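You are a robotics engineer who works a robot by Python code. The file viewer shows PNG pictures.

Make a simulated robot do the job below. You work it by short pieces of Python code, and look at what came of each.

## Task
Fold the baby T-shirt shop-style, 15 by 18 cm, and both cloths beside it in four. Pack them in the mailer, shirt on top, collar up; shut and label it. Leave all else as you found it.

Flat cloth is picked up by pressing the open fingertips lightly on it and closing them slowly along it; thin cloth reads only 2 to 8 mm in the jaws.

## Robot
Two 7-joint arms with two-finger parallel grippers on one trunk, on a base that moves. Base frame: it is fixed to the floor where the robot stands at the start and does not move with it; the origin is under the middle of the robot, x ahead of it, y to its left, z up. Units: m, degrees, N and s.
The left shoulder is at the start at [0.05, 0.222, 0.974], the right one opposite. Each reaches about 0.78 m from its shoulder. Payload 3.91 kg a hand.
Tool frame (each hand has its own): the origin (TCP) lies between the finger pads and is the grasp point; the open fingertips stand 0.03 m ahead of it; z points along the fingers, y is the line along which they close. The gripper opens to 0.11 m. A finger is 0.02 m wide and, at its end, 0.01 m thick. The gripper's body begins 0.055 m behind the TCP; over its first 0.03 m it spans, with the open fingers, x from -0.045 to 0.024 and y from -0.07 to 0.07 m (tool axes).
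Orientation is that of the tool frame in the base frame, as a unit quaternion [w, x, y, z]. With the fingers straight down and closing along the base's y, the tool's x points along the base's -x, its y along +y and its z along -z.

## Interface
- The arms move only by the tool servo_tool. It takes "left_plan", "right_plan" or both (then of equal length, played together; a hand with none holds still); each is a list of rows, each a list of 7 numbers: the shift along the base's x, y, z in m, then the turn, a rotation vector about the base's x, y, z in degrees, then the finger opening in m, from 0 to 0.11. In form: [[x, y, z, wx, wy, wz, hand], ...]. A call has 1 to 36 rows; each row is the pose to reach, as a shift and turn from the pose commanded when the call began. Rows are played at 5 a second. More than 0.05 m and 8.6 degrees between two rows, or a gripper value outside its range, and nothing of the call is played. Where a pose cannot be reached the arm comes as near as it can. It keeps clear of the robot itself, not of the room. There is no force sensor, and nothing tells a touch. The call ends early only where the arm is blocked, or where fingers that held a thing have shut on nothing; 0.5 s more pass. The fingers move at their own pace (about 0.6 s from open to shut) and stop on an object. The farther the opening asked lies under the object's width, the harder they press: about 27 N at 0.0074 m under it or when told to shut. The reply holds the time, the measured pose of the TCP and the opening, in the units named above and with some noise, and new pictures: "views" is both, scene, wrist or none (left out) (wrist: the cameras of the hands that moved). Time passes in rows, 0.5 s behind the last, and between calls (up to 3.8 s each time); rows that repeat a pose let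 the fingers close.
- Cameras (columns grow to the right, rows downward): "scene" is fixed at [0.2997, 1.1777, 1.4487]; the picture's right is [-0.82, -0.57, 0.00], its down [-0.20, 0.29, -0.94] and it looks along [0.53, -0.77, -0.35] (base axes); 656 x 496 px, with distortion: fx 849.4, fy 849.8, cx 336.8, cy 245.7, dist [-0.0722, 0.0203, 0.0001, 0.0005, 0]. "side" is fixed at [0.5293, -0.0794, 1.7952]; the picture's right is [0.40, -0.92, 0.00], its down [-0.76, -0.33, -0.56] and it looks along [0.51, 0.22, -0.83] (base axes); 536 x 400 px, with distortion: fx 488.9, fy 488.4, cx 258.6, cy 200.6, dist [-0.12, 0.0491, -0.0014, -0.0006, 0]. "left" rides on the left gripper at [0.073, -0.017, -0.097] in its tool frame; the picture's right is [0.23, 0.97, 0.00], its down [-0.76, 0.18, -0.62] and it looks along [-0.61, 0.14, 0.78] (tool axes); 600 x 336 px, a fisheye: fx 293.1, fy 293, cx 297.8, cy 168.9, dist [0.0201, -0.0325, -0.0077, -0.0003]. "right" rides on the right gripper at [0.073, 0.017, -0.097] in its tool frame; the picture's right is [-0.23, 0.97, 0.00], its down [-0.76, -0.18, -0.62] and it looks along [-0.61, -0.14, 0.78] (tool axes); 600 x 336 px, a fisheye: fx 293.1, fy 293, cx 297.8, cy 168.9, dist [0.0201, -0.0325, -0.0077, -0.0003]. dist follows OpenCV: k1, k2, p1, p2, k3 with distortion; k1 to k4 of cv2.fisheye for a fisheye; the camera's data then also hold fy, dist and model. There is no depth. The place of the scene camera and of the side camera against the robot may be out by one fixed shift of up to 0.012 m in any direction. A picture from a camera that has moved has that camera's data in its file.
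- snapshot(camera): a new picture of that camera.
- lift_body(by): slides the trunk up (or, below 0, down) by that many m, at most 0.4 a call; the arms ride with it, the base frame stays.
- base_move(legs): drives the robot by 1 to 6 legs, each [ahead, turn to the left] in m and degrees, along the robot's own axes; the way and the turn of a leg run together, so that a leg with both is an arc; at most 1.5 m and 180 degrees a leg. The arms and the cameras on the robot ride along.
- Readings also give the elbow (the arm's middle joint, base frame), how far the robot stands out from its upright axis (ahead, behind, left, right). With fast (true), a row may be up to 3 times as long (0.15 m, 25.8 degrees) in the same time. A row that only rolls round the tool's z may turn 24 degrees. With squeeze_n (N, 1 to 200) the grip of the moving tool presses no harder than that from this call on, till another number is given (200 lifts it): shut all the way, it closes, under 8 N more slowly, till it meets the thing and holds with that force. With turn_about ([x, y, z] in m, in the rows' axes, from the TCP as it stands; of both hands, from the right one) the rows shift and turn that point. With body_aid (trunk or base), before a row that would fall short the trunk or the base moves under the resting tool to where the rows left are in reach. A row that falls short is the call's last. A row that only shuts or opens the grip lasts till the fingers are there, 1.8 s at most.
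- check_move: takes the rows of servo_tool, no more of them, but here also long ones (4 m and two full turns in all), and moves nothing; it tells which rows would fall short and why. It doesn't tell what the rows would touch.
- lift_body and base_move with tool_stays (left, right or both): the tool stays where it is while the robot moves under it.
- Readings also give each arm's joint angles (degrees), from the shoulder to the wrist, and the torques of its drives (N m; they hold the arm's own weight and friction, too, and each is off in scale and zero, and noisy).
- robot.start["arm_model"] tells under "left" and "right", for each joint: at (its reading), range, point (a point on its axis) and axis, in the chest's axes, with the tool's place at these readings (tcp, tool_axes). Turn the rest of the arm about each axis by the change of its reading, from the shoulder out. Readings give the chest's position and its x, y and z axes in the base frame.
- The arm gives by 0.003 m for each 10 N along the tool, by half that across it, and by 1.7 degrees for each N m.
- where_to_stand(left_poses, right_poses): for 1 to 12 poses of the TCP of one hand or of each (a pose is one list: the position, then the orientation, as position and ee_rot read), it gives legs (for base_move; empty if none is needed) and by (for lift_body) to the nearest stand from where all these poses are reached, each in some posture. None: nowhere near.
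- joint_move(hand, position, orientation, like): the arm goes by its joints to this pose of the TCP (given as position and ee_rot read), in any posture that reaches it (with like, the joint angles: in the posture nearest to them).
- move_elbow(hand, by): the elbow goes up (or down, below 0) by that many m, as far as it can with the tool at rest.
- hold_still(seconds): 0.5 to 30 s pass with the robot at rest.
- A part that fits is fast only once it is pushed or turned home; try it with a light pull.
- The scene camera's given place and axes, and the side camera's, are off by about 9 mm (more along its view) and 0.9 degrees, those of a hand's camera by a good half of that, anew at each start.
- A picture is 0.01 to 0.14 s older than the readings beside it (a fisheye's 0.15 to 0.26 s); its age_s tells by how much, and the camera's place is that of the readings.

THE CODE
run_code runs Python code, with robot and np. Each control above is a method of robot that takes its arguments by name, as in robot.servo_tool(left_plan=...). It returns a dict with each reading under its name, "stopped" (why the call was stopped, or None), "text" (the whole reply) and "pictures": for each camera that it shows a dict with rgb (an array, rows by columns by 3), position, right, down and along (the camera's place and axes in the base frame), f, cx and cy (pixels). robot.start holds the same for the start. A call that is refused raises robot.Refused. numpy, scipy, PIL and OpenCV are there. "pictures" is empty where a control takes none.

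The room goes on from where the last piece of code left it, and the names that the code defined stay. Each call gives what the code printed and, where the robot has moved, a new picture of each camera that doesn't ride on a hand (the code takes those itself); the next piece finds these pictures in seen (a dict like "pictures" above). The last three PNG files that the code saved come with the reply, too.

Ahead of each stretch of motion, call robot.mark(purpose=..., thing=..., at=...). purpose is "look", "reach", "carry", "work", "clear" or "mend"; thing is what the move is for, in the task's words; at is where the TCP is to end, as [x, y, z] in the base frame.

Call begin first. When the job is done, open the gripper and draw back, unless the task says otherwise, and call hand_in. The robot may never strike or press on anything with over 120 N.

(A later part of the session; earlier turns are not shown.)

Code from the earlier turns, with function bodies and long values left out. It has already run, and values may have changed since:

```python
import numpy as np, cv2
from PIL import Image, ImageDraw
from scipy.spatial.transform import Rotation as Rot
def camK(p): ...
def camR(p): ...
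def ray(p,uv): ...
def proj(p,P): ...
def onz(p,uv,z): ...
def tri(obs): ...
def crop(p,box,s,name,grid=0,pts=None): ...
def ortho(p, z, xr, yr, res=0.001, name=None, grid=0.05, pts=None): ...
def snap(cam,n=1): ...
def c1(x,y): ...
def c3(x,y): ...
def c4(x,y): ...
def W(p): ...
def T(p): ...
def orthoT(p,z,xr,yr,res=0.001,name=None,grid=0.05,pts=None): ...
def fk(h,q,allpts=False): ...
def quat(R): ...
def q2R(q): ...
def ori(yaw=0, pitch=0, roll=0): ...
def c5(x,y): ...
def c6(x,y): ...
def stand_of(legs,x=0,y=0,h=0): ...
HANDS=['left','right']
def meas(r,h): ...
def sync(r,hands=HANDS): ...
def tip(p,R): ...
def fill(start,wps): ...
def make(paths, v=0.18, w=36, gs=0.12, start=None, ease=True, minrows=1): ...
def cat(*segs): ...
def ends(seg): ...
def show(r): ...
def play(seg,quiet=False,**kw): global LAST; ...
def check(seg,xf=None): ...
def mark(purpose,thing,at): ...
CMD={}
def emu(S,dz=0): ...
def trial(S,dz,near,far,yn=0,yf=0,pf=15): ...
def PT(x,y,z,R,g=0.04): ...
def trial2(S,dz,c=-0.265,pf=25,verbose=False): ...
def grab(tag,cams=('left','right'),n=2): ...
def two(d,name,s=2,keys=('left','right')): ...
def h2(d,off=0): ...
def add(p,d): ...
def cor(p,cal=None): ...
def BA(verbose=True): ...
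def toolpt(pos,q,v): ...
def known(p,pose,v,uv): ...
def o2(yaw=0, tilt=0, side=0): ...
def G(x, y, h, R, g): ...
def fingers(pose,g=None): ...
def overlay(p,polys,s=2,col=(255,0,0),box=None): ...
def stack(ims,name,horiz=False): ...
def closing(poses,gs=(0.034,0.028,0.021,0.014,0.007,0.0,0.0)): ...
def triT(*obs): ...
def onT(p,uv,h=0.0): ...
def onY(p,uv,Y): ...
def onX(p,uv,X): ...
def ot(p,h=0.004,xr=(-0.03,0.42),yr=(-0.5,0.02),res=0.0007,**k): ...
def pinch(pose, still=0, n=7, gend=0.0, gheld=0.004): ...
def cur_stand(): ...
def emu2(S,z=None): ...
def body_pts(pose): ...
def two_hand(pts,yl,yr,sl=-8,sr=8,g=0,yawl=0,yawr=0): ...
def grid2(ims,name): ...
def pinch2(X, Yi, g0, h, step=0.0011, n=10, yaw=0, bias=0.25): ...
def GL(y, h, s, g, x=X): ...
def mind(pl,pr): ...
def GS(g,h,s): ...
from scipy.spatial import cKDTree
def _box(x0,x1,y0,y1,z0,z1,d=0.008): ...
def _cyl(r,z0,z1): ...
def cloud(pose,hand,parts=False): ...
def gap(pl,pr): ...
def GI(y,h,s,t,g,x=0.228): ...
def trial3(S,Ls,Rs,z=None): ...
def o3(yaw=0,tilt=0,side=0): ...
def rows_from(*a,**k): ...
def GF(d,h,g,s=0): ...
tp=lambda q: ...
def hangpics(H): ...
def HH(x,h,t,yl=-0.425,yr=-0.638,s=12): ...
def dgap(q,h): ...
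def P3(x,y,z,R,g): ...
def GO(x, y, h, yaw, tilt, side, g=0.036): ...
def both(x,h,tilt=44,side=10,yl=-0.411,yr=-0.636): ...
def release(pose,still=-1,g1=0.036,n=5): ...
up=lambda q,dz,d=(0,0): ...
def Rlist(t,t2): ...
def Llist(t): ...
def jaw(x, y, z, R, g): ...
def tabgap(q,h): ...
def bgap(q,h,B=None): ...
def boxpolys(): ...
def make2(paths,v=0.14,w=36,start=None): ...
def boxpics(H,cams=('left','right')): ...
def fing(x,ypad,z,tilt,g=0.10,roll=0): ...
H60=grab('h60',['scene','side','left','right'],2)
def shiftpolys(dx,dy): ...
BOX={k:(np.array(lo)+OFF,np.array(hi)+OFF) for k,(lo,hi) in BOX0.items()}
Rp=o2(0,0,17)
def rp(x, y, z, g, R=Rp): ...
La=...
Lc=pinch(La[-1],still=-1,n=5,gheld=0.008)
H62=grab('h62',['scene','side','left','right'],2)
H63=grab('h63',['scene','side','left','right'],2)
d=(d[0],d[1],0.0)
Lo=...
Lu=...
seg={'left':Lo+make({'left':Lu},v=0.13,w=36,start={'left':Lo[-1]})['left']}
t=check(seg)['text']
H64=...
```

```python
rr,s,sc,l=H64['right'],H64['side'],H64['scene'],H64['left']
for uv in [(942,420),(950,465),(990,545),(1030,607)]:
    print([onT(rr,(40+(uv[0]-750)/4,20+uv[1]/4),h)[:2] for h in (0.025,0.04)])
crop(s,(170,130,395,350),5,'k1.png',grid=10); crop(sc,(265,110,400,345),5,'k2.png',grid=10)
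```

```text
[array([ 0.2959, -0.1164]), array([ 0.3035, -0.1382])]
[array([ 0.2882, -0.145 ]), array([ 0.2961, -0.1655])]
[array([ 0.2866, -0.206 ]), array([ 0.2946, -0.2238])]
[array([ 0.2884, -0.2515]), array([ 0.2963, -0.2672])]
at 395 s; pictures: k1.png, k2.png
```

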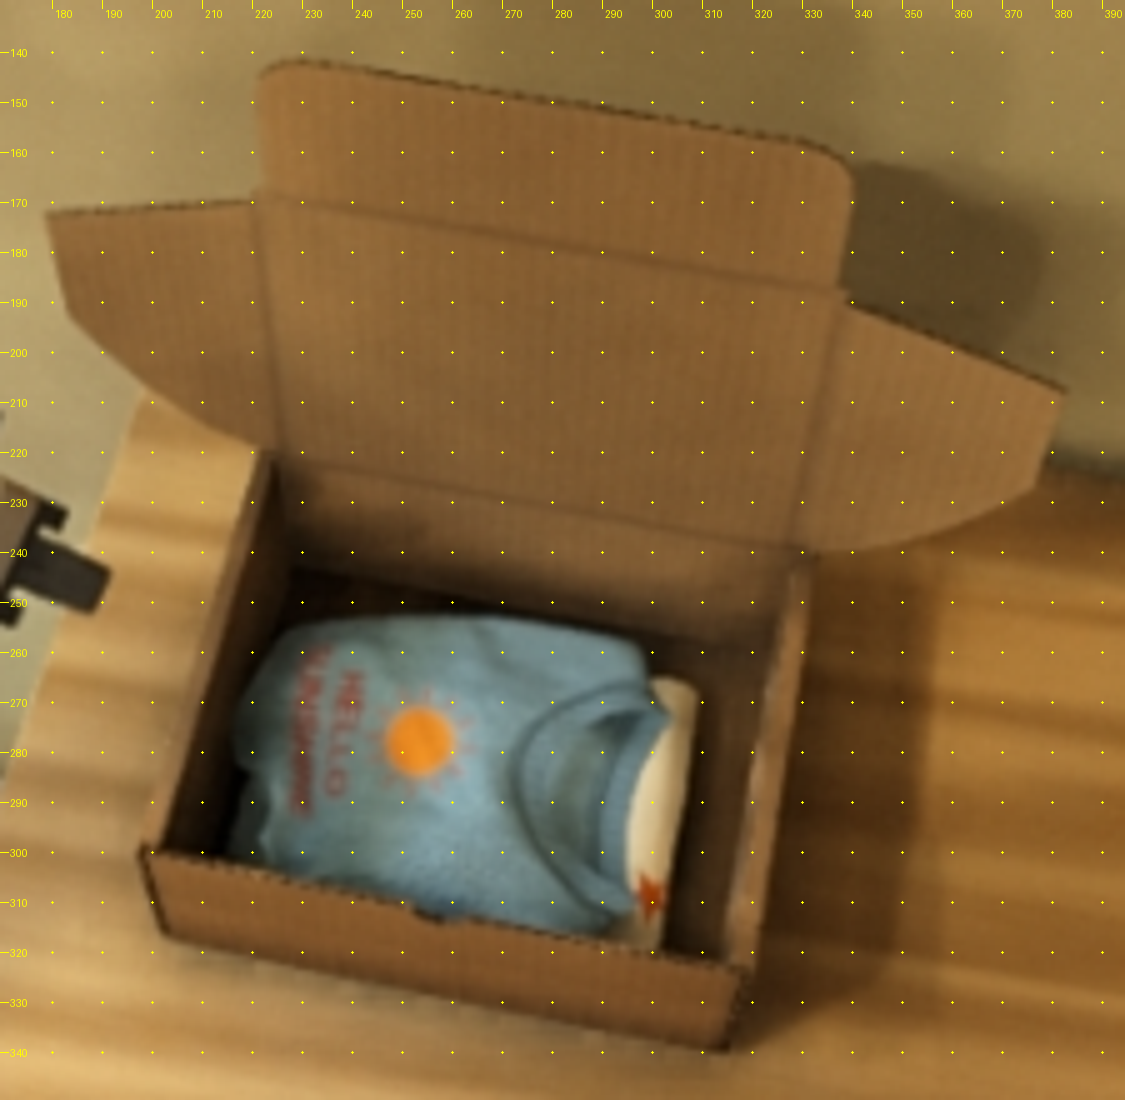

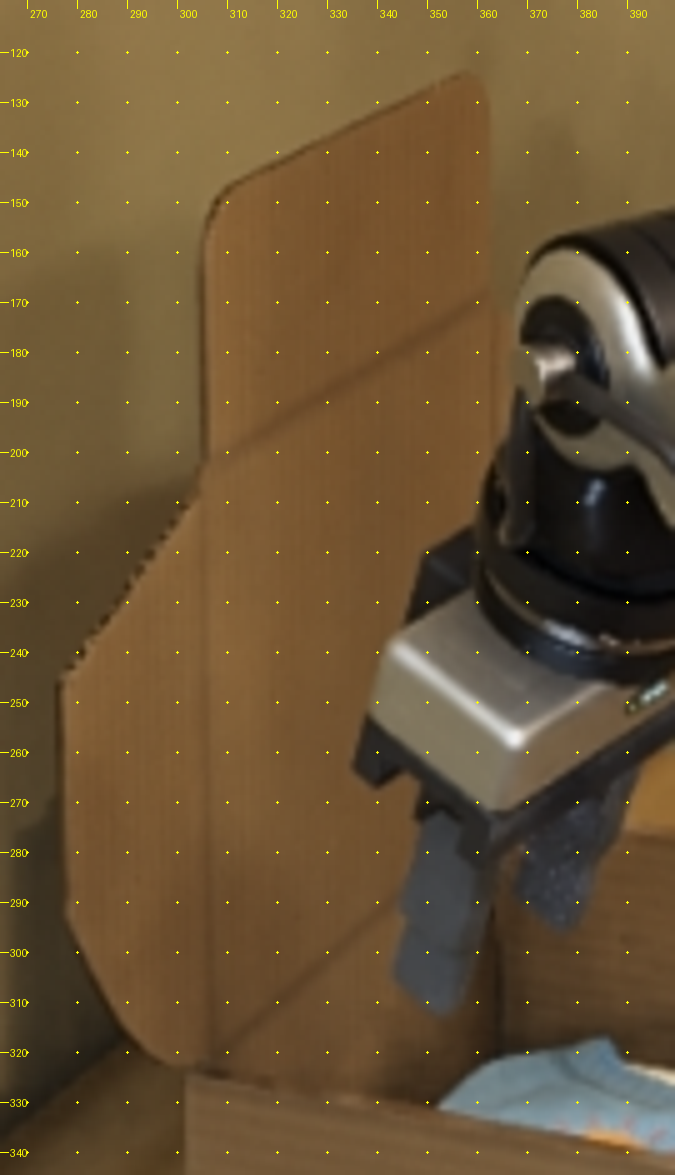

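```python
sc0=H60['scene']
print('L upper outer',triT((s,(178.8,172)),(sc,(276.5,245.5))))
print('L lower outer',triT((s,(183.5,193)),(sc,(277.7,292.5))))
print('L hinge top',triT((s,(222,169)),(sc,(305.8,203))))
print('L hinge bottom',triT((s,(225.5,221)),(sc,(306.5,322))))
print('R upper outer',triT((s,(383,207.3)),(sc0,(382.7,177.7))),triT((s,(383,207.3)),(l,(44,187.5))))
print('R hinge top',triT((s,(336,188)),(sc0,(363.7,171))),triT((s,(336,188)),(l,(66,233))))
print('R hinge bottom',triT((s,(328.5,239)),(l,(123.5,111))))
print('tuck top',triT((s,(230,141.5)),(sc,(311,147))),triT((s,(330,157.5)),(sc,(357,124))))
for uv in [(178.8,172),(183.5,193),(198,206),(210,214.5),(218,218.5),(222,169),(225.5,221),(336,188),(328.5,239),(383,207.3),(376.5,227),(360,234.5),(345,239),(335,240),(280,149.5),(280,178.5),(221,150),(340,168)]: print(uv,onX(s,uv,0.4655))
for uv in [(198,299.5),(319.5,323),(252,310),(264,312.5)]: print(uv,onT(s,uv,0.099))
crop(l,(30,0,400,320),3,'k1.png',grid=20); crop(rr,(40,0,240,230),5,'k2.png',grid=10)
```

```text
L upper outer (array([ 0.4693, -0.0158,  1.0321]), array([0.9, 0.9]))
L lower outer (array([ 0.4692, -0.0154,  0.9608]), array([1.4, 1.4]))
L hinge top (array([ 0.4685, -0.1077,  1.0679]), array([1.2, 1.2]))
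L hinge bottom (array([ 0.4687, -0.1014,  0.8784]), array([0.6, 0.6]))
R upper outer (array([ 0.4717, -0.419 ,  1.0286]), array([0.9, 0.9])) (array([ 0.4738, -0.4187,  1.0283]), array([0.8, 0.8]))
R hinge top (array([ 0.4698, -0.3249,  1.0647]), array([1.4, 1.4])) (array([ 0.4746, -0.3226,  1.0661]), array([3.9, 3.9]))
R hinge bottom (array([ 0.4716, -0.3302,  0.8819]), array([2.1, 2.1]))
tuck top (array([ 0.4696, -0.128 ,  1.1484]), array([0.1, 0.1])) (array([ 0.4719, -0.3044,  1.148 ]), array([0.4, 0.4]))
(178.8, 172) [ 0.4655 -0.0176  1.0359]
(183.5, 193) [ 0.4655 -0.017   0.9639]
(198, 206) [ 0.4655 -0.044   0.9235]
(210, 214.5) [ 0.4655 -0.0685  0.8979]
(218, 218.5) [ 0.4655 -0.0858  0.8874]
(222, 169) [ 0.4655 -0.1087  1.0701]
(225.5, 221) [ 0.4655 -0.1026  0.8828]
(336, 188) [ 0.4655 -0.3246  1.0728]
(328.5, 239) [ 0.4655 -0.3307  0.8884]
(383, 207.3) [ 0.4655 -0.4175  1.0388]
(376.5, 227) [ 0.4655 -0.4186  0.9684]
(360, 234.5) [ 0.4655 -0.3919  0.9294]
(345, 239) [ 0.4655 -0.3646  0.9008]
(335, 240) [ 0.4655 -0.3447  0.8892]
(280, 149.5) [ 0.4655 -0.2181  1.1541]
(280, 178.5) [ 0.4655 -0.2202  1.0719]
(221, 150) [ 0.4655 -0.111   1.126 ]
(340, 168) [ 0.4655 -0.3245  1.1318]
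(198, 299.5) [ 0.2757 -0.0953  0.878 ]
(319.5, 323) [ 0.2797 -0.3418  0.878 ]
(252, 310) [ 0.2779 -0.2066  0.878 ]
(264, 312.5) [ 0.2779 -0.231   0.878 ]
at 395 s; pictures: k1.png, k2.png
```

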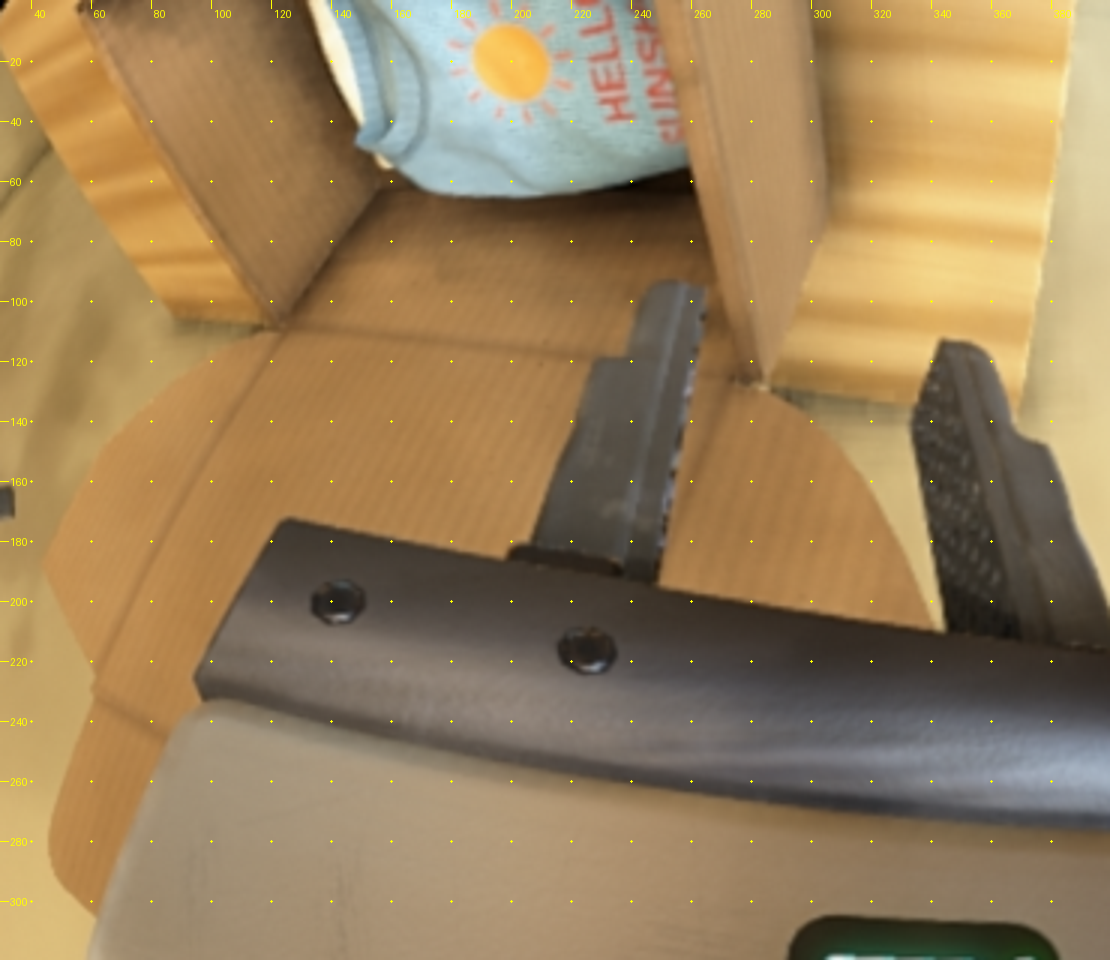

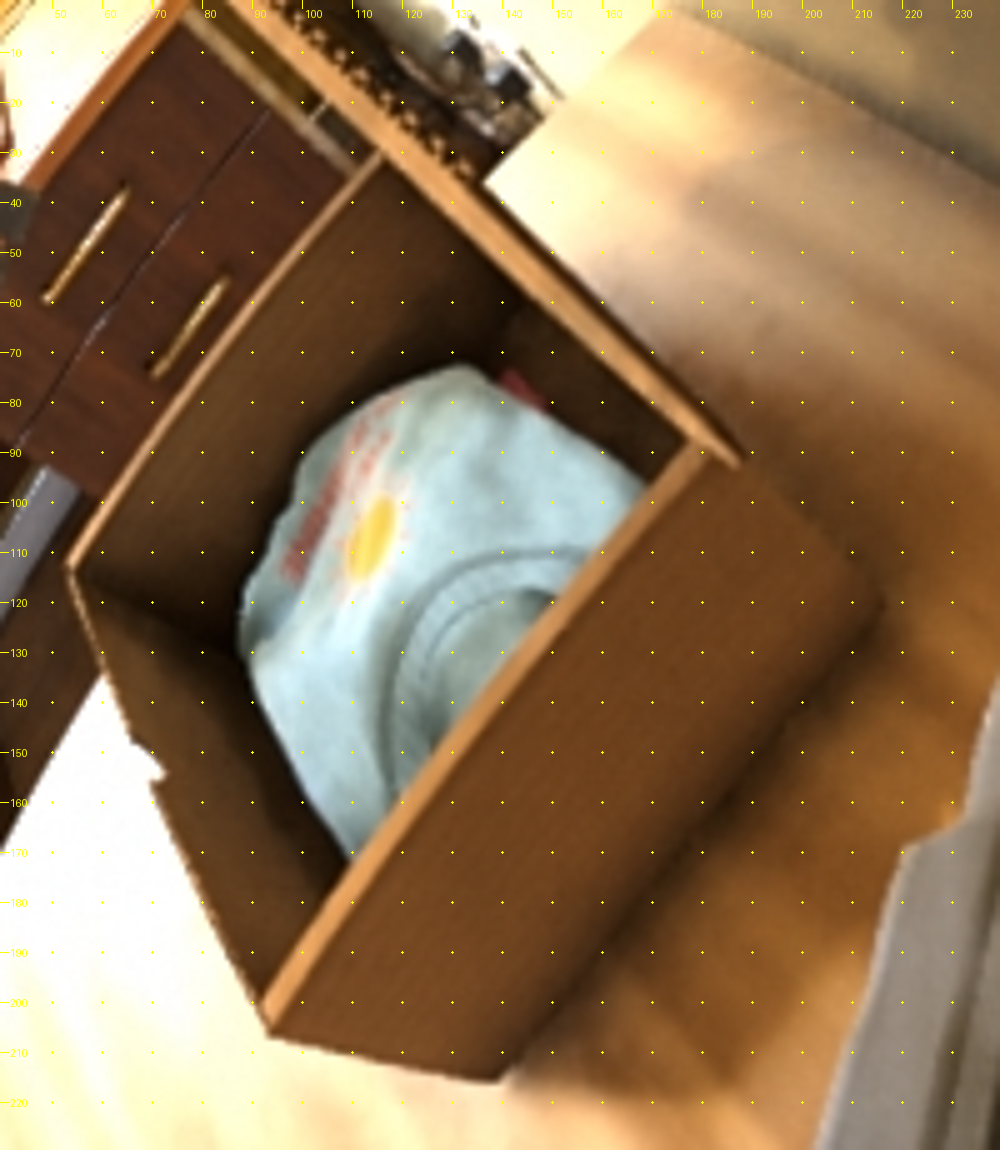

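```python
LID=dict(X=0.471,Z=0.880,Yc=-0.216,half=0.1135,yaw=0.4,L=0.187,T=0.081)
def lidframe(th):
    Rz=Rot.from_euler('z',LID['yaw'],degrees=True).as_matrix(); t=np.radians(th)
    return np.array([LID['X'],LID['Yc'],LID['Z']]),Rz@np.array([-np.cos(t),0,np.sin(t)]),Rz@np.array([-np.sin(t),0,-np.cos(t)]),Rz@np.array([0,1.,0])
def flapframe(h,th,ph):
    H,eu,en,ey=lidframe(th); sg=1 if h=='left' else -1; f=np.radians(ph)
    d=np.cos(f)*sg*ey+np.sin(f)*en; out=np.sin(f)*sg*ey-np.cos(f)*en
    return H+sg*ey*LID['half'],eu,d,out
def flappose(h,th,ph,rho,u,p,g,off=0.0,back=0.0,flip=False):
    O,eu,d,out=flapframe(h,th,ph); a=np.radians(p)
    z=-d*np.cos(a)-eu*np.sin(a); x=-d*np.sin(a)+eu*np.cos(a)
    if flip: x=-x
    R=np.column_stack([x,np.cross(z,x),z]); c=O+d*rho+eu*u+out*off-z*back
    return P3(c[0],c[1],c[2],R,g)
FP=np.array([(0,0),(0.017,0.004),(0.034,0.015),(0.058,0.04),(0.087,0.081),(0.087,0.151),(0,0.186)])
from matplotlib.path import Path as MPath
def lidpolys(th,pl,pr,pt):
    H,eu,en,ey=lidframe(th); out={}
    out['lid']=np.array([H+ey*a*LID['half']+eu*b*LID['L'] for a,b in [(1,0),(1,1),(-1,1),(-1,0)]])
    for h,ph in (('left',pl),('right',pr)):
        O,_,d,_=flapframe(h,th,ph); out[h]=np.array([O+d*a+eu*b for a,b in FP])
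    dt=eu*np.cos(np.radians(pt))+en*np.sin(np.radians(pt)); C=H+eu*LID['L']
    out['tuck']=np.array([C+ey*a*0.107+dt*b*LID['T'] for a,b in [(1,0),(1,1),(-1,1),(-1,0)]])
    return out
def polycloud(P,step=0.004):
    o=P[0]; e1=P[1]-o; e1/=np.linalg.norm(e1); n=np.cross(e1,P[-1]-o); n/=np.linalg.norm(n); e2=np.cross(n,e1)
    Q=np.c_[(P-o)@e1,(P-o)@e2]; g=np.mgrid[Q[:,0].min():Q[:,0].max()+1e-6:step,Q[:,1].min():Q[:,1].max()+1e-6:step].reshape(2,-1).T
    m=np.array([cv2.pointPolygonTest((Q*1000).astype(np.float32),(float(a*1000),float(b*1000)),False)>=0 for a,b in g])
    E=np.vstack([np.linspace(P[i],P[(i+1)%len(P)],40) for i in range(len(P))])
    return np.vstack([o+g[m,:1]*e1+g[m,1:]*e2,E])
def lgap(q,h,th,pl,pr,pt,skip=('f+','f-')):
    C=cloud(q,h,True); best=(9,)
    for k,P in lidpolys(th,pl,pr,pt).items():
        tr=cKDTree(polycloud(P))
        for kc,c in C.items():
            if kc in skip and k==h: continue
            d=tr.query(c)[0].min()
            if d<best[0]: best=(round(float(d),4),kc,k)
    return best
WALLS={k:BOX[k] for k in ('L','R','F','floor')}
import cv2
stack([overlay(s,list(lidpolys(90,0,0,0).values()),4,box=(170,130,395,350)),overlay(sc,list(lidpolys(90,0,0,0).values()),4,box=(265,110,400,345))],'k1.png',True)
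def flapseq(h,flip,p=48,rho=0.056,u=0.134):
    return [flappose(h,90,35,0.046,u,p,0.04,0.039,0.05,flip),flappose(h,90,35,0.046,u,p,0.04,0.039,0,flip),flappose(h,90,35,rho,u,p,0,0,0,flip),flappose(h,90,65,rho,u,p,0,0,0,flip),flappose(h,90,95,rho,u,p,0,0,0,flip),flappose(h,68,95,rho,u,p,0,0,0,flip),flappose(h,45,95,rho,u,p,0,0,0,flip)]
states=[(90,0),(90,0),(90,35),(90,65),(90,95),(68,95),(45,95)]
for h,flip in (('right',False),('left',True),('left',False)):
    Q=flapseq(h,flip)
    print(h,flip,check({h:Q})['text'][:200]); print('  ',[lgap(q,h,th,ph,ph,0) for q,(th,ph) in zip(Q,states)]); print('  ',bgap(Q[-1],h,WALLS),dgap(Q[-1],h),tabgap(Q[-1],h))
print([gap(a,b) for a,b in zip(flapseq('left',True),flapseq('right',False))])
```

```text
Traceback (most recent call last):
  File "code184", line 16, in <module>
    from matplotlib.path import Path as MPath
ModuleNotFoundError: No module named 'matplotlib'
at 395 s; pictures: none, as the robot has not moved
```

```python
import cv2
def lidpolys(th,pl,pr,pt):
    H,eu,en,ey=lidframe(th); out={}
    out['lid']=np.array([H+ey*a*LID['half']+eu*b*LID['L'] for a,b in [(1,0),(1,1),(-1,1),(-1,0)]])
    for h,ph in (('left',pl),('right',pr)):
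        O,_,d,_=flapframe(h,th,ph); out[h]=np.array([O+d*a+eu*b for a,b in FP])
    dt=eu*np.cos(np.radians(pt))+en*np.sin(np.radians(pt)); C=H+eu*LID['L']
    out['tuck']=np.array([C+ey*a*0.107+dt*b*LID['T'] for a,b in [(1,0),(1,1),(-1,1),(-1,0)]])
    return out
def polycloud(P,step=0.004):
    o=P[0]; e1=P[1]-o; e1=e1/np.linalg.norm(e1); n=np.cross(e1,P[-1]-o); n/=np.linalg.norm(n); e2=np.cross(n,e1)
    Q=np.c_[(P-o)@e1,(P-o)@e2]; g=np.mgrid[Q[:,0].min():Q[:,0].max()+1e-6:step,Q[:,1].min():Q[:,1].max()+1e-6:step].reshape(2,-1).T
    m=np.array([cv2.pointPolygonTest((Q*1000).astype(np.float32),(float(a*1000),float(b*1000)),False)>=0 for a,b in g])
    E=np.vstack([np.linspace(P[i],P[(i+1)%len(P)],40) for i in range(len(P))])
    return np.vstack([o+g[m,:1]*e1+g[m,1:]*e2,E])
def lgap(q,h,th,pl,pr,pt,skip=('f+','f-'),own=None):
    C=cloud(q,h,True); best=(9,); own=own or h
    for k,P in lidpolys(th,pl,pr,pt).items():
        tr=cKDTree(polycloud(P))
        for kc,c in C.items():
            if kc in skip and k==own: continue
            d=tr.query(c)[0].min()
            if d<best[0]: best=(round(float(d),4),kc,k)
    return best
WALLS={k:BOX[k] for k in ('L','R','F','floor')}
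stack([overlay(s,list(lidpolys(90,0,0,0).values()),4,box=(170,130,395,350)),overlay(sc,list(lidpolys(90,0,0,0).values()),4,box=(265,110,400,345))],'k1.png',True)
def flapseq(h,flip,p=48,rho=0.056,u=0.134):
    return [flappose(h,90,35,0.046,u,p,0.04,0.039,0.05,flip),flappose(h,90,35,0.046,u,p,0.04,0.039,0,flip),flappose(h,90,35,rho,u,p,0,0,0,flip),flappose(h,90,65,rho,u,p,0,0,0,flip),flappose(h,90,95,rho,u,p,0,0,0,flip),flappose(h,68,95,rho,u,p,0,0,0,flip),flappose(h,45,95,rho,u,p,0,0,0,flip)]
states=[(90,0),(90,0),(90,35),(90,65),(90,95),(68,95),(45,95)]
for h,flip in (('right',False),('left',True),('left',False)):
    Q=flapseq(h,flip)
    print(h,flip,check({h:Q})['text'][:200]); print('  ',[lgap(q,h,th,ph,ph,0) for q,(th,ph) in zip(Q,states)]); print('  ',bgap(Q[-1],h,WALLS),dgap(Q[-1],h),tabgap(Q[-1],h))
print([gap(a,b) for a,b in zip(flapseq('left',True),flapseq('right',False))])
```

```text
right False every row is in reach
   [(0.0726, 'f-', 'lid'), (0.0396, 'f-', 'lid'), (0.0486, 'f-', 'lid'), (0.0486, 'f-', 'lid'), (0.0475, 'f-', 'lid'), (0.0475, 'f-', 'lid'), (0.0475, 'f-', 'lid')]
   (0.0289, 'block', 'F') 0.057 0.1103
left True every row is in reach
   [(0.0726, 'f-', 'lid'), (0.0396, 'f-', 'lid'), (0.0486, 'f-', 'lid'), (0.0486, 'f-', 'lid'), (0.0476, 'f-', 'lid'), (0.0476, 'f-', 'lid'), (0.0476, 'f-', 'lid')]
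   (0.0445, 'rail', 'F') 0.215 0.0665
left False left hand would fall short: row 5, 6, 7 (row 5: the arm would meet the robot's body; short by 0.008 m and 6.0 degrees; another posture of the arm reaches the last pose; with body_aid the robot looks f
   [(0.0726, 'f+', 'lid'), (0.0396, 'f+', 'lid'), (0.0486, 'f-', 'lid'), (0.0486, 'f-', 'lid'), (0.0476, 'f+', 'lid'), (0.0476, 'f+', 'lid'), (0.0476, 'f+', 'lid')]
   (0.0296, 'block', 'F') 0.215 0.1103
[(0.3553, 'f-', 'f-'), (0.3005, 'f-', 'f-'), (0.2951, 'f-', 'f-'), (0.2076, 'rail', 'rail'), (0.075, 'wrist', 'wrist'), (0.075, 'wrist', 'wrist'), (0.075, 'wrist', 'wrist')]
at 395 s; pictures: scene, side, k1.png
```

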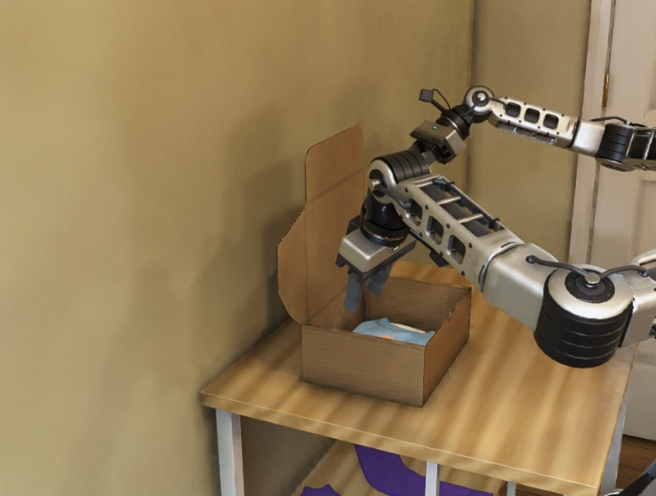

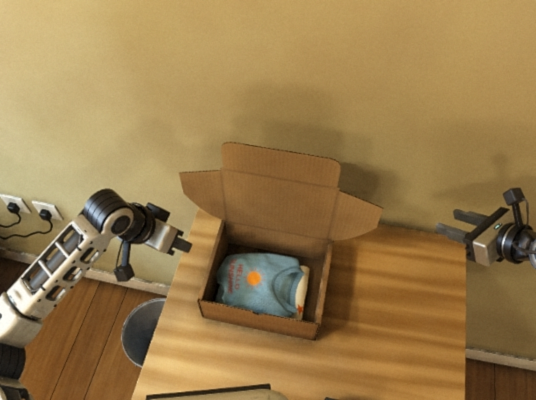

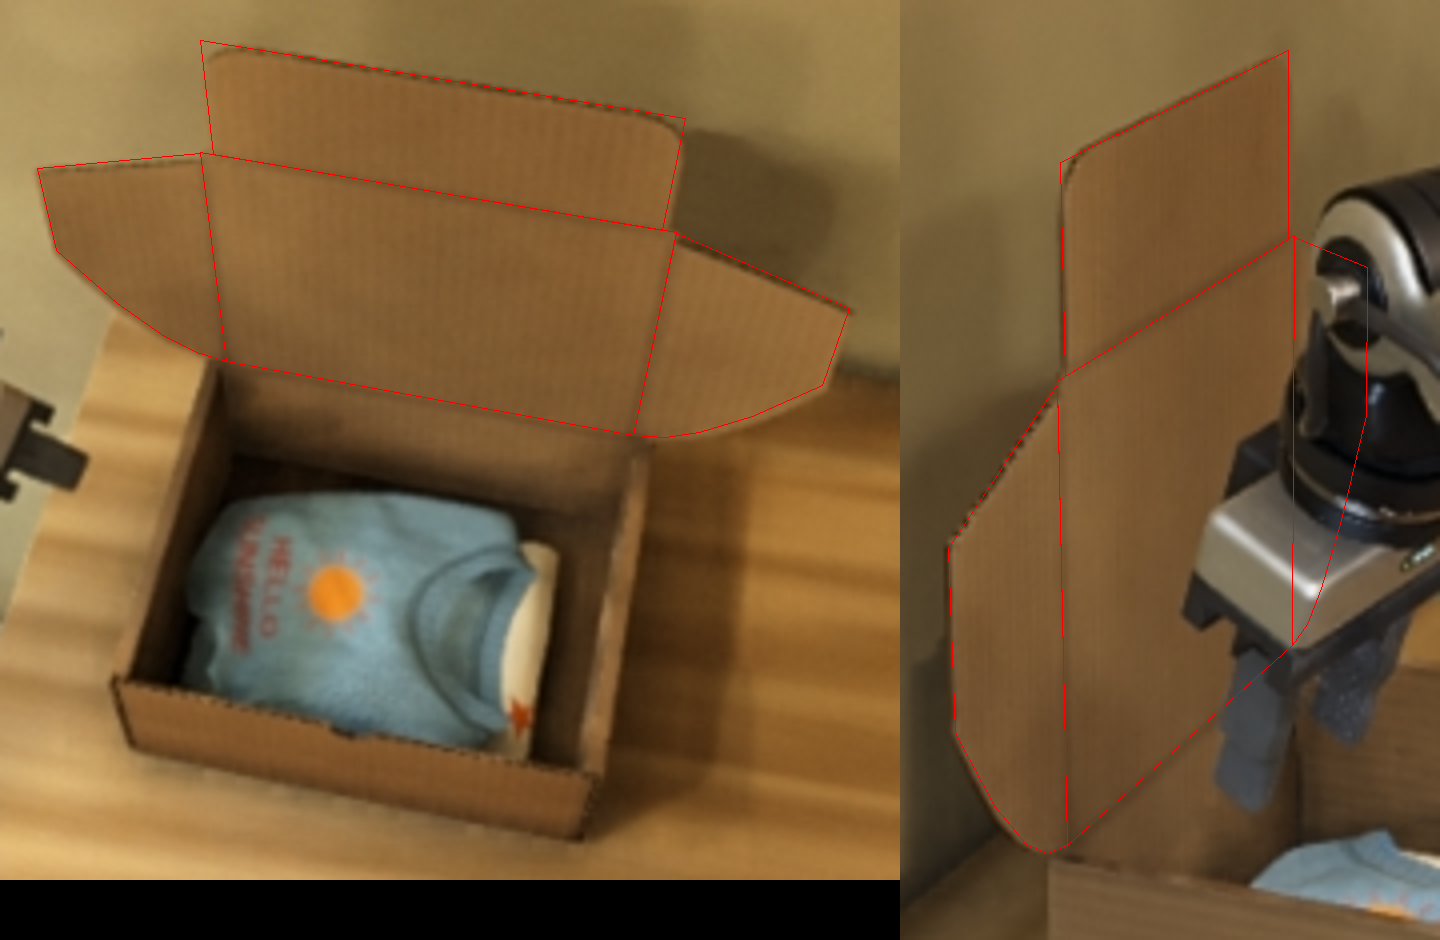

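```python
GP={'left':dict(p=33,rho=0.052,u=0.118,flip=True),'right':dict(p=42,rho=0.052,u=0.122,flip=False)}
def fp(h,th,ph,g=0.0,back=0.0):
    k=GP[h]; return flappose(h,th,ph,k['rho'],k['u'],k['p'],g,0,back,k['flip'])
def fclose(h,ph,margin,back=0.0,PH=35):
    # hand fixed at PH, flap at ph: the jaws just enclose the flap
    k=GP[h]; sn=np.sin(np.radians(PH-ph)); r0=k['rho']-0.007; r1=0.087
    return flappose(h,90,PH,k['rho']*np.cos(np.radians(PH-ph)),k['u'],k['p'],(r1-r0)*sn+0.003+margin,(r0+r1)/2*sn,back,k['flip'])
for h in HANDS:
    Q=[fclose(h,0,0.02,0.07),fclose(h,0,0.016),fclose(h,18,0.003),fp(h,90,35),fp(h,90,65),fp(h,90,95),fp(h,70,95),fp(h,50,95)]
    st=[(90,0),(90,0),(90,18),(90,35),(90,65),(90,95),(70,95),(50,95)]
    print(h,check({h:Q})['text'][:200]); print('  ',[lgap(q,h,th,ph,ph,0) for q,(th,ph) in zip(Q,st)]); print('   fingers',[lgap(q,h,th,ph,ph,0,skip=()) for q,(th,ph) in list(zip(Q,st))[:3]]); print('  ',bgap(Q[-1],h,WALLS),dgap(Q[-1],h),tabgap(Q[-1],h),tp(Q[0]),tp(Q[1]),tp(Q[-1]))
print(gap(fp('left',50,95),fp('right',50,95)),[lgap(fp('left',50,95),'left',50,95,95,pt) for pt in (60,90,110,125,135)])
print(check({'left':[fclose('left',0,0.02,0.07),fclose('left',0,0.016),fp('left',90,35),fp('left',90,65),fp('left',90,95),fp('left',50,95)],'right':[fclose('right',0,0.02,0.07),fclose('right',0,0.016),fp('right',90,35),fp('right',90,65),fp('right',90,95),fp('right',50,95)]})['text'])
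```

```text
left every row is in reach
   [(0.096, 'f-', 'lid'), (0.0377, 'f-', 'lid'), (0.039, 'rail', 'left'), (0.0377, 'rail', 'left'), (0.0377, 'rail', 'left'), (0.0377, 'rail', 'left'), (0.0377, 'rail', 'left'), (0.0377, 'rail', 'left')]
   fingers [(0.0303, 'f+', 'left'), (0.0082, 'f-', 'left'), (0.0031, 'f+', 'left')]
   (0.0217, 'cam', 'F') 0.198 0.0442 [0.4424 0.002  1.0361] [ 0.4764 -0.0459  0.998 ] [ 0.3547 -0.1078  0.9371]
right every row is in reach
   [(0.088, 'f-', 'lid'), (0.0365, 'f-', 'lid'), (0.0408, 'rail', 'right'), (0.0396, 'rail', 'right'), (0.0396, 'rail', 'right'), (0.0396, 'rail', 'right'), (0.0396, 'rail', 'right'), (0.0396, 'rail', 'right')]
   fingers [(0.0316, 'f+', 'right'), (0.0073, 'f-', 'right'), (0.0029, 'f-', 'right')]
   (0.0209, 'block', 'F') 0.059 0.1118 [ 0.4492 -0.4289  1.0488] [ 0.4788 -0.3861  1.002 ] [ 0.3537 -0.3258  0.9402]
(0.0759, 'wrist', 'wrist') [(0.0361, 'block', 'tuck'), (0.0207, 'block', 'tuck'), (0.0088, 'f-', 'tuck'), (0.0013, 'f-', 'tuck'), (0.0015, 'f-', 'tuck')]
every row is in reach
at 395 s; pictures: scene, side
```

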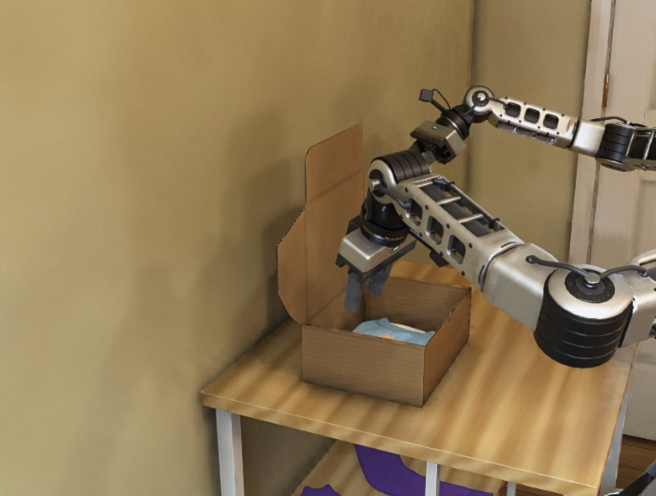

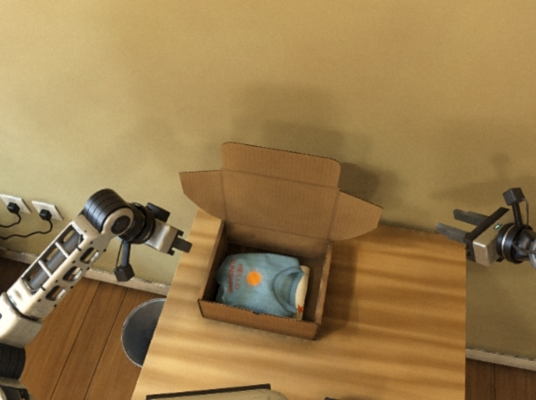

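```python
GP['left']=dict(p=32,rho=0.052,u=0.113,flip=True)
pl,pr=fclose('left',0,0.018,0.055),fclose('right',0,0.018,0.055)
seg=make({'left':[P3(0.39,0.005,1.005,o2(-38,42,-4),0.042),pl],'right':[P3(0.465,-0.48,1.035,o3(53,51,0),0.044),pr]},v=0.12,w=34)
t=check(seg)['text']; print(t,len(seg['left']),min(lgap(q,'left',90,0,0,0,skip=()) for q in seg['left']),min(lgap(q,'right',90,0,0,0,skip=()) for q in seg['right']))
if t.startswith('every'):
    mark('reach','mailer',pl[0]); r=play(seg)
    H65=grab('h65',['scene','side','left','right'],2)
    stack([overlay(H65[h],list(lidpolys(90,0,0,0).values())+[np.array([[0.276,-0.338,0.878],[0.47,-0.338,0.878],[0.469,-0.09,0.878],[0.275,-0.09,0.878]])],2) for h in HANDS],'k2.png')
```

```text
every row is in reach 9 (0.0165, 'f+', 'left') (0.0179, 'f+', 'right')
left tcp [0.435  0.0127 1.0386] tip [ 0.4498 -0.008   1.0227] err mm [ 0.3 -0.2  0.6] 0.3deg grip 0.0437 q [77.5, 29.5, -46.6, 45.4, 103.6, -74.6, -58.0] tau [11.88, -0.01, 1.95, 2.72, 0.7, 0.36, -0.05]
right tcp [ 0.4428 -0.4375  1.0586] tip [ 0.4556 -0.4192  1.0386] err mm [-0.1  0.5 -0.3] 0.3deg grip 0.0442 q [74.1, 52.8, -51.6, 85.6, -88.5, 68.1, -17.4] tau [7.18, 2.35, 3.74, 1.95, 0.02, -0.51, -0.03]
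t 397.3 stopped None chest [-0.1771 -0.3014  1.1109]
at 397 s; pictures: scene, side, k2.png
```

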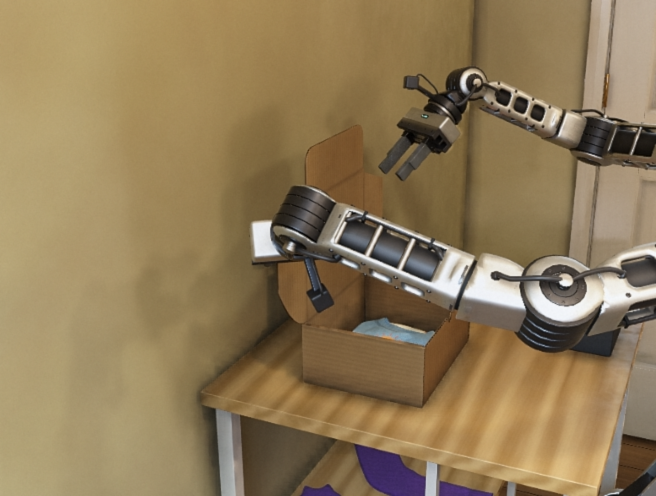

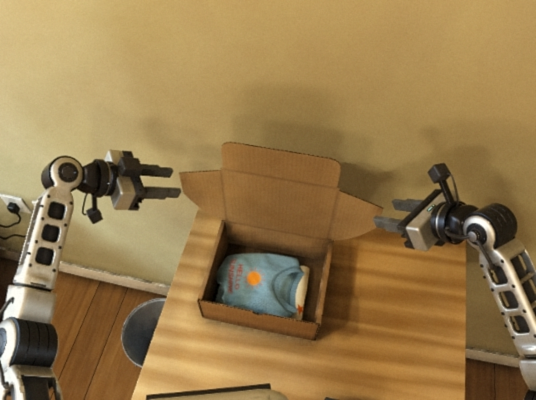

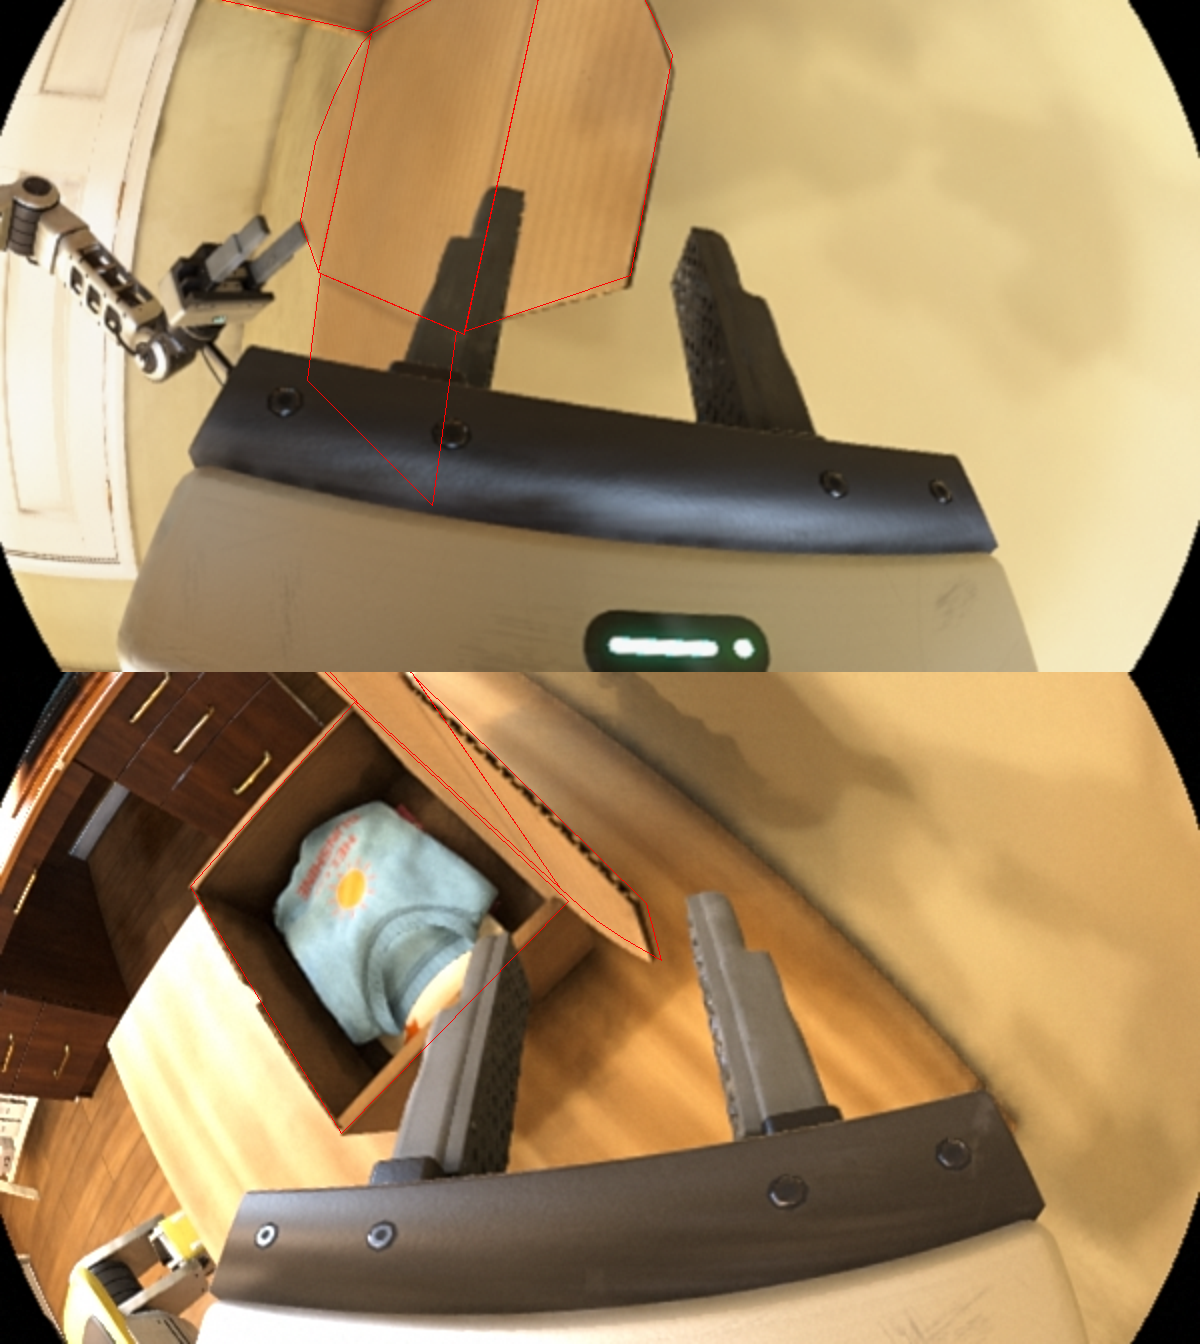

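```python
seg={h:[fclose(h,0,0.017,0.04),fclose(h,0,0.016,0.022),fclose(h,0,0.015,0.008),fclose(h,0,0.013)]+[fclose(h,ph,m) for ph,m in [(2,0.006),(9,0.003),(17,0.003),(25,0.003)]]+[fp(h,90,33),fp(h,90,35)] for h in HANDS}
t=check(seg)['text']; print(t,[round(q[2],4) for q in seg['left']])
if t.startswith('every'):
    mark('work','mailer',seg['left'][-1][0]); r=play(seg,squeeze_n=10)
    H66=grab('h66',['scene','side','left','right'],1)
    def lidpics(H,th,pl,pr,pt):
        P=list(lidpolys(th,pl,pr,pt).values())+[np.array([[0.276,-0.338,0.878],[0.47,-0.338,0.878],[0.469,-0.09,0.878],[0.275,-0.09,0.878]])]
        stack([overlay(H[h],P,2) for h in HANDS if h in H],'k2.png')
        stack([overlay(H['side'],P,3.5,box=(150,130,400,370)),overlay(H['scene'],P,2.8,box=(250,110,520,420))],'k1.png',True)
    lidpics(H66,90,35,35,0)
```

```text
every row is in reach [np.float64(0.0441), np.float64(0.0431), np.float64(0.0421), np.float64(0.0401), np.float64(0.0319), np.float64(0.0244), np.float64(0.019), np.float64(0.0133), 0.0, 0.0]
left tcp [ 0.4254 -0.0399  1.009 ] tip [ 0.44   -0.0608  0.9931] err mm [ 0.  -0.5  0.1] 0.4deg grip 0.015 q [71.3, 30.9, -49.5, 59.2, 102.7, -66.4, -50.6] tau [11.85, 0.95, 2.57, 1.26, 0.52, 0.5, -0.02]
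right tcp [ 0.4285 -0.3895  1.023 ] tip [ 0.4411 -0.371   1.003 ] err mm [-1.1  1.2  0.9] 0.3deg grip 0.0153 q [70.6, 49.9, -54.4, 91.3, -94.3, 62.9, -10.4] tau [7.05, 3.45, 3.08, 1.56, -0.65, -0.31, 0.08]
t 400.3 stopped None chest [-0.1773 -0.3014  1.111 ]
at 402 s; pictures: scene, side, k2.png, k1.png
```

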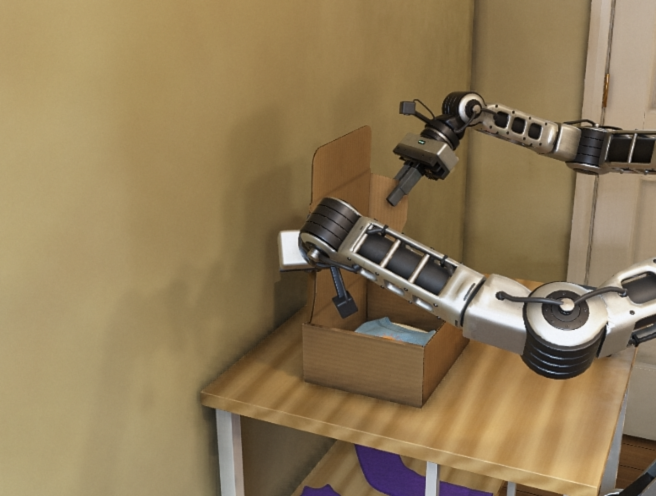

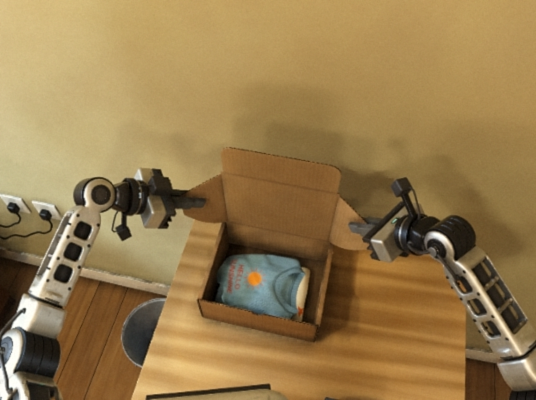

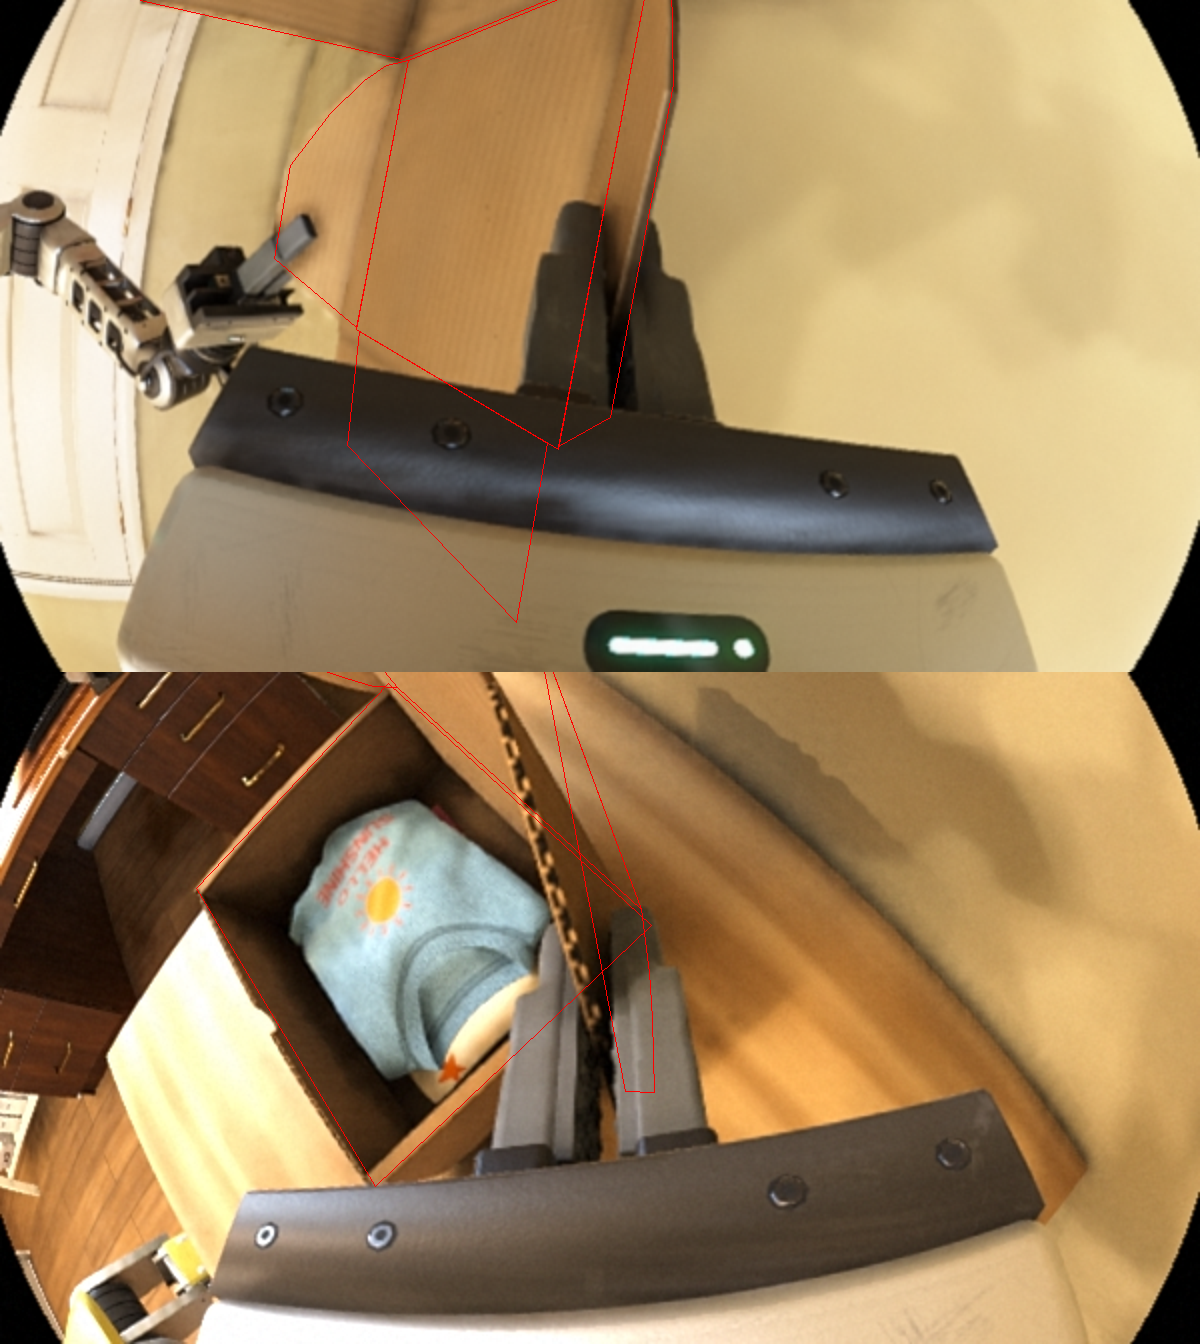

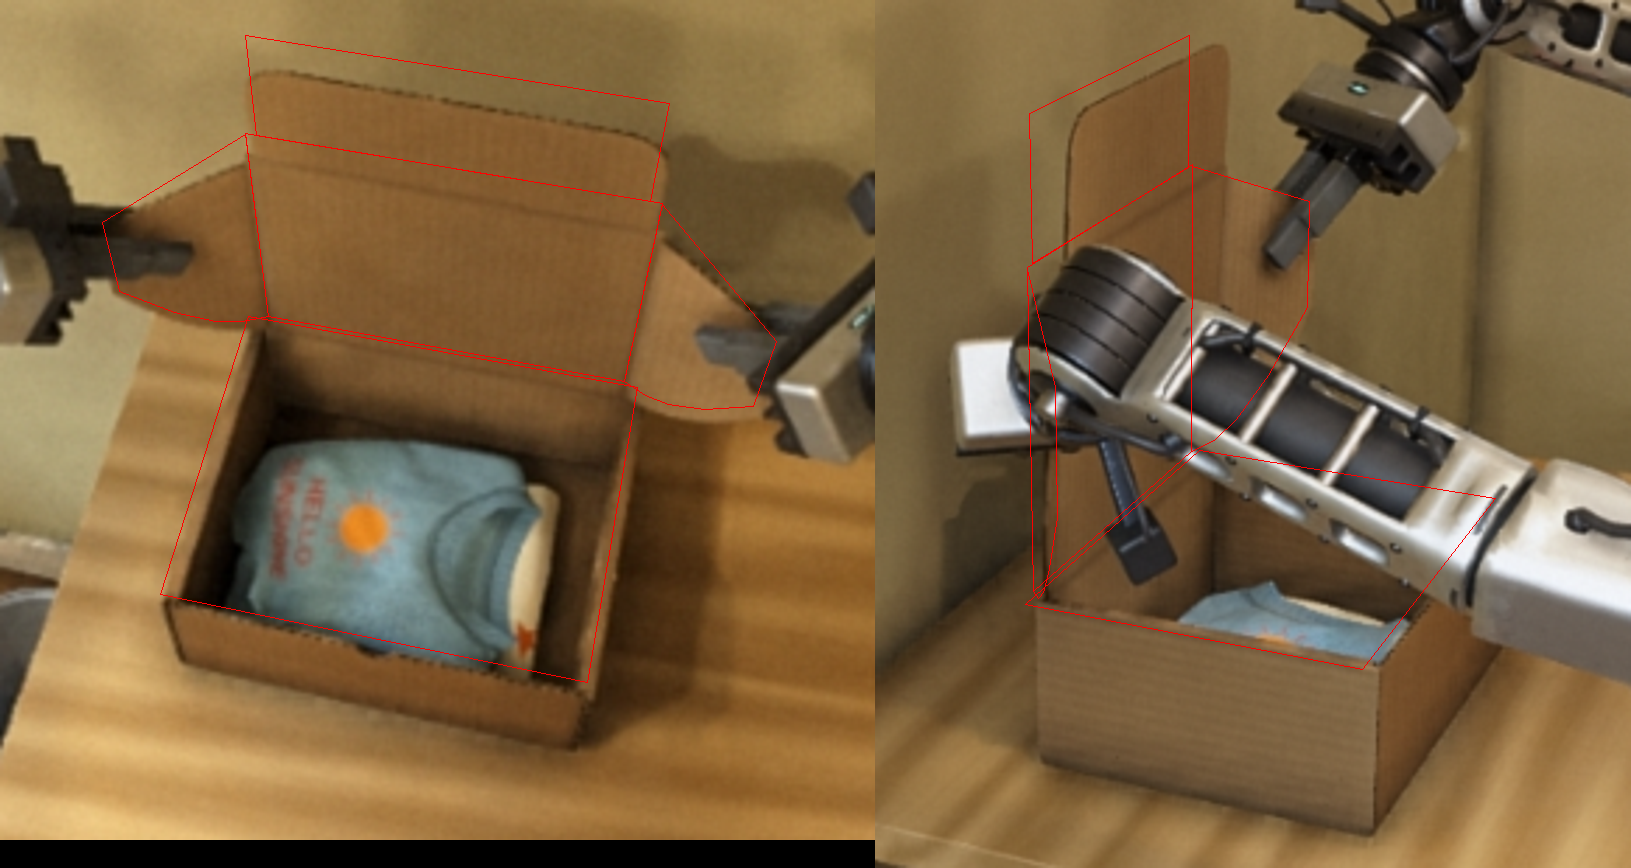

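```python
H67=grab('h67',['scene','side','left','right'],2)
st=H67['right']['state']; print(st['t'],st['left_grip_width'],st['right_grip_width'])
for h in HANDS: print(h,(T(st[h+'_position'])-CMD[h][0]).round(4),st[h+'_joint torques'])
lidpics(H67,86,35,35,0)
```

```text
Traceback (most recent call last):
  File "code189", line 2, in <module>
    st=H67['right']['state']; print(st['t'],st['left_grip_width'],st['right_grip_width'])
                                    ~~^^^^^
KeyError: 't'
at 402 s; pictures: none, as the robot has not moved
```

```python
st=H67['right']['state']; print(st)
lidpics(H67,86,35,35,0)
crop(H67['right'],(220,80,400,260),5,'k3.png')
```

```text
{'stopped': None, 'taken': ''}
at 402 s; pictures: k2.png, k1.png, k3.png
```

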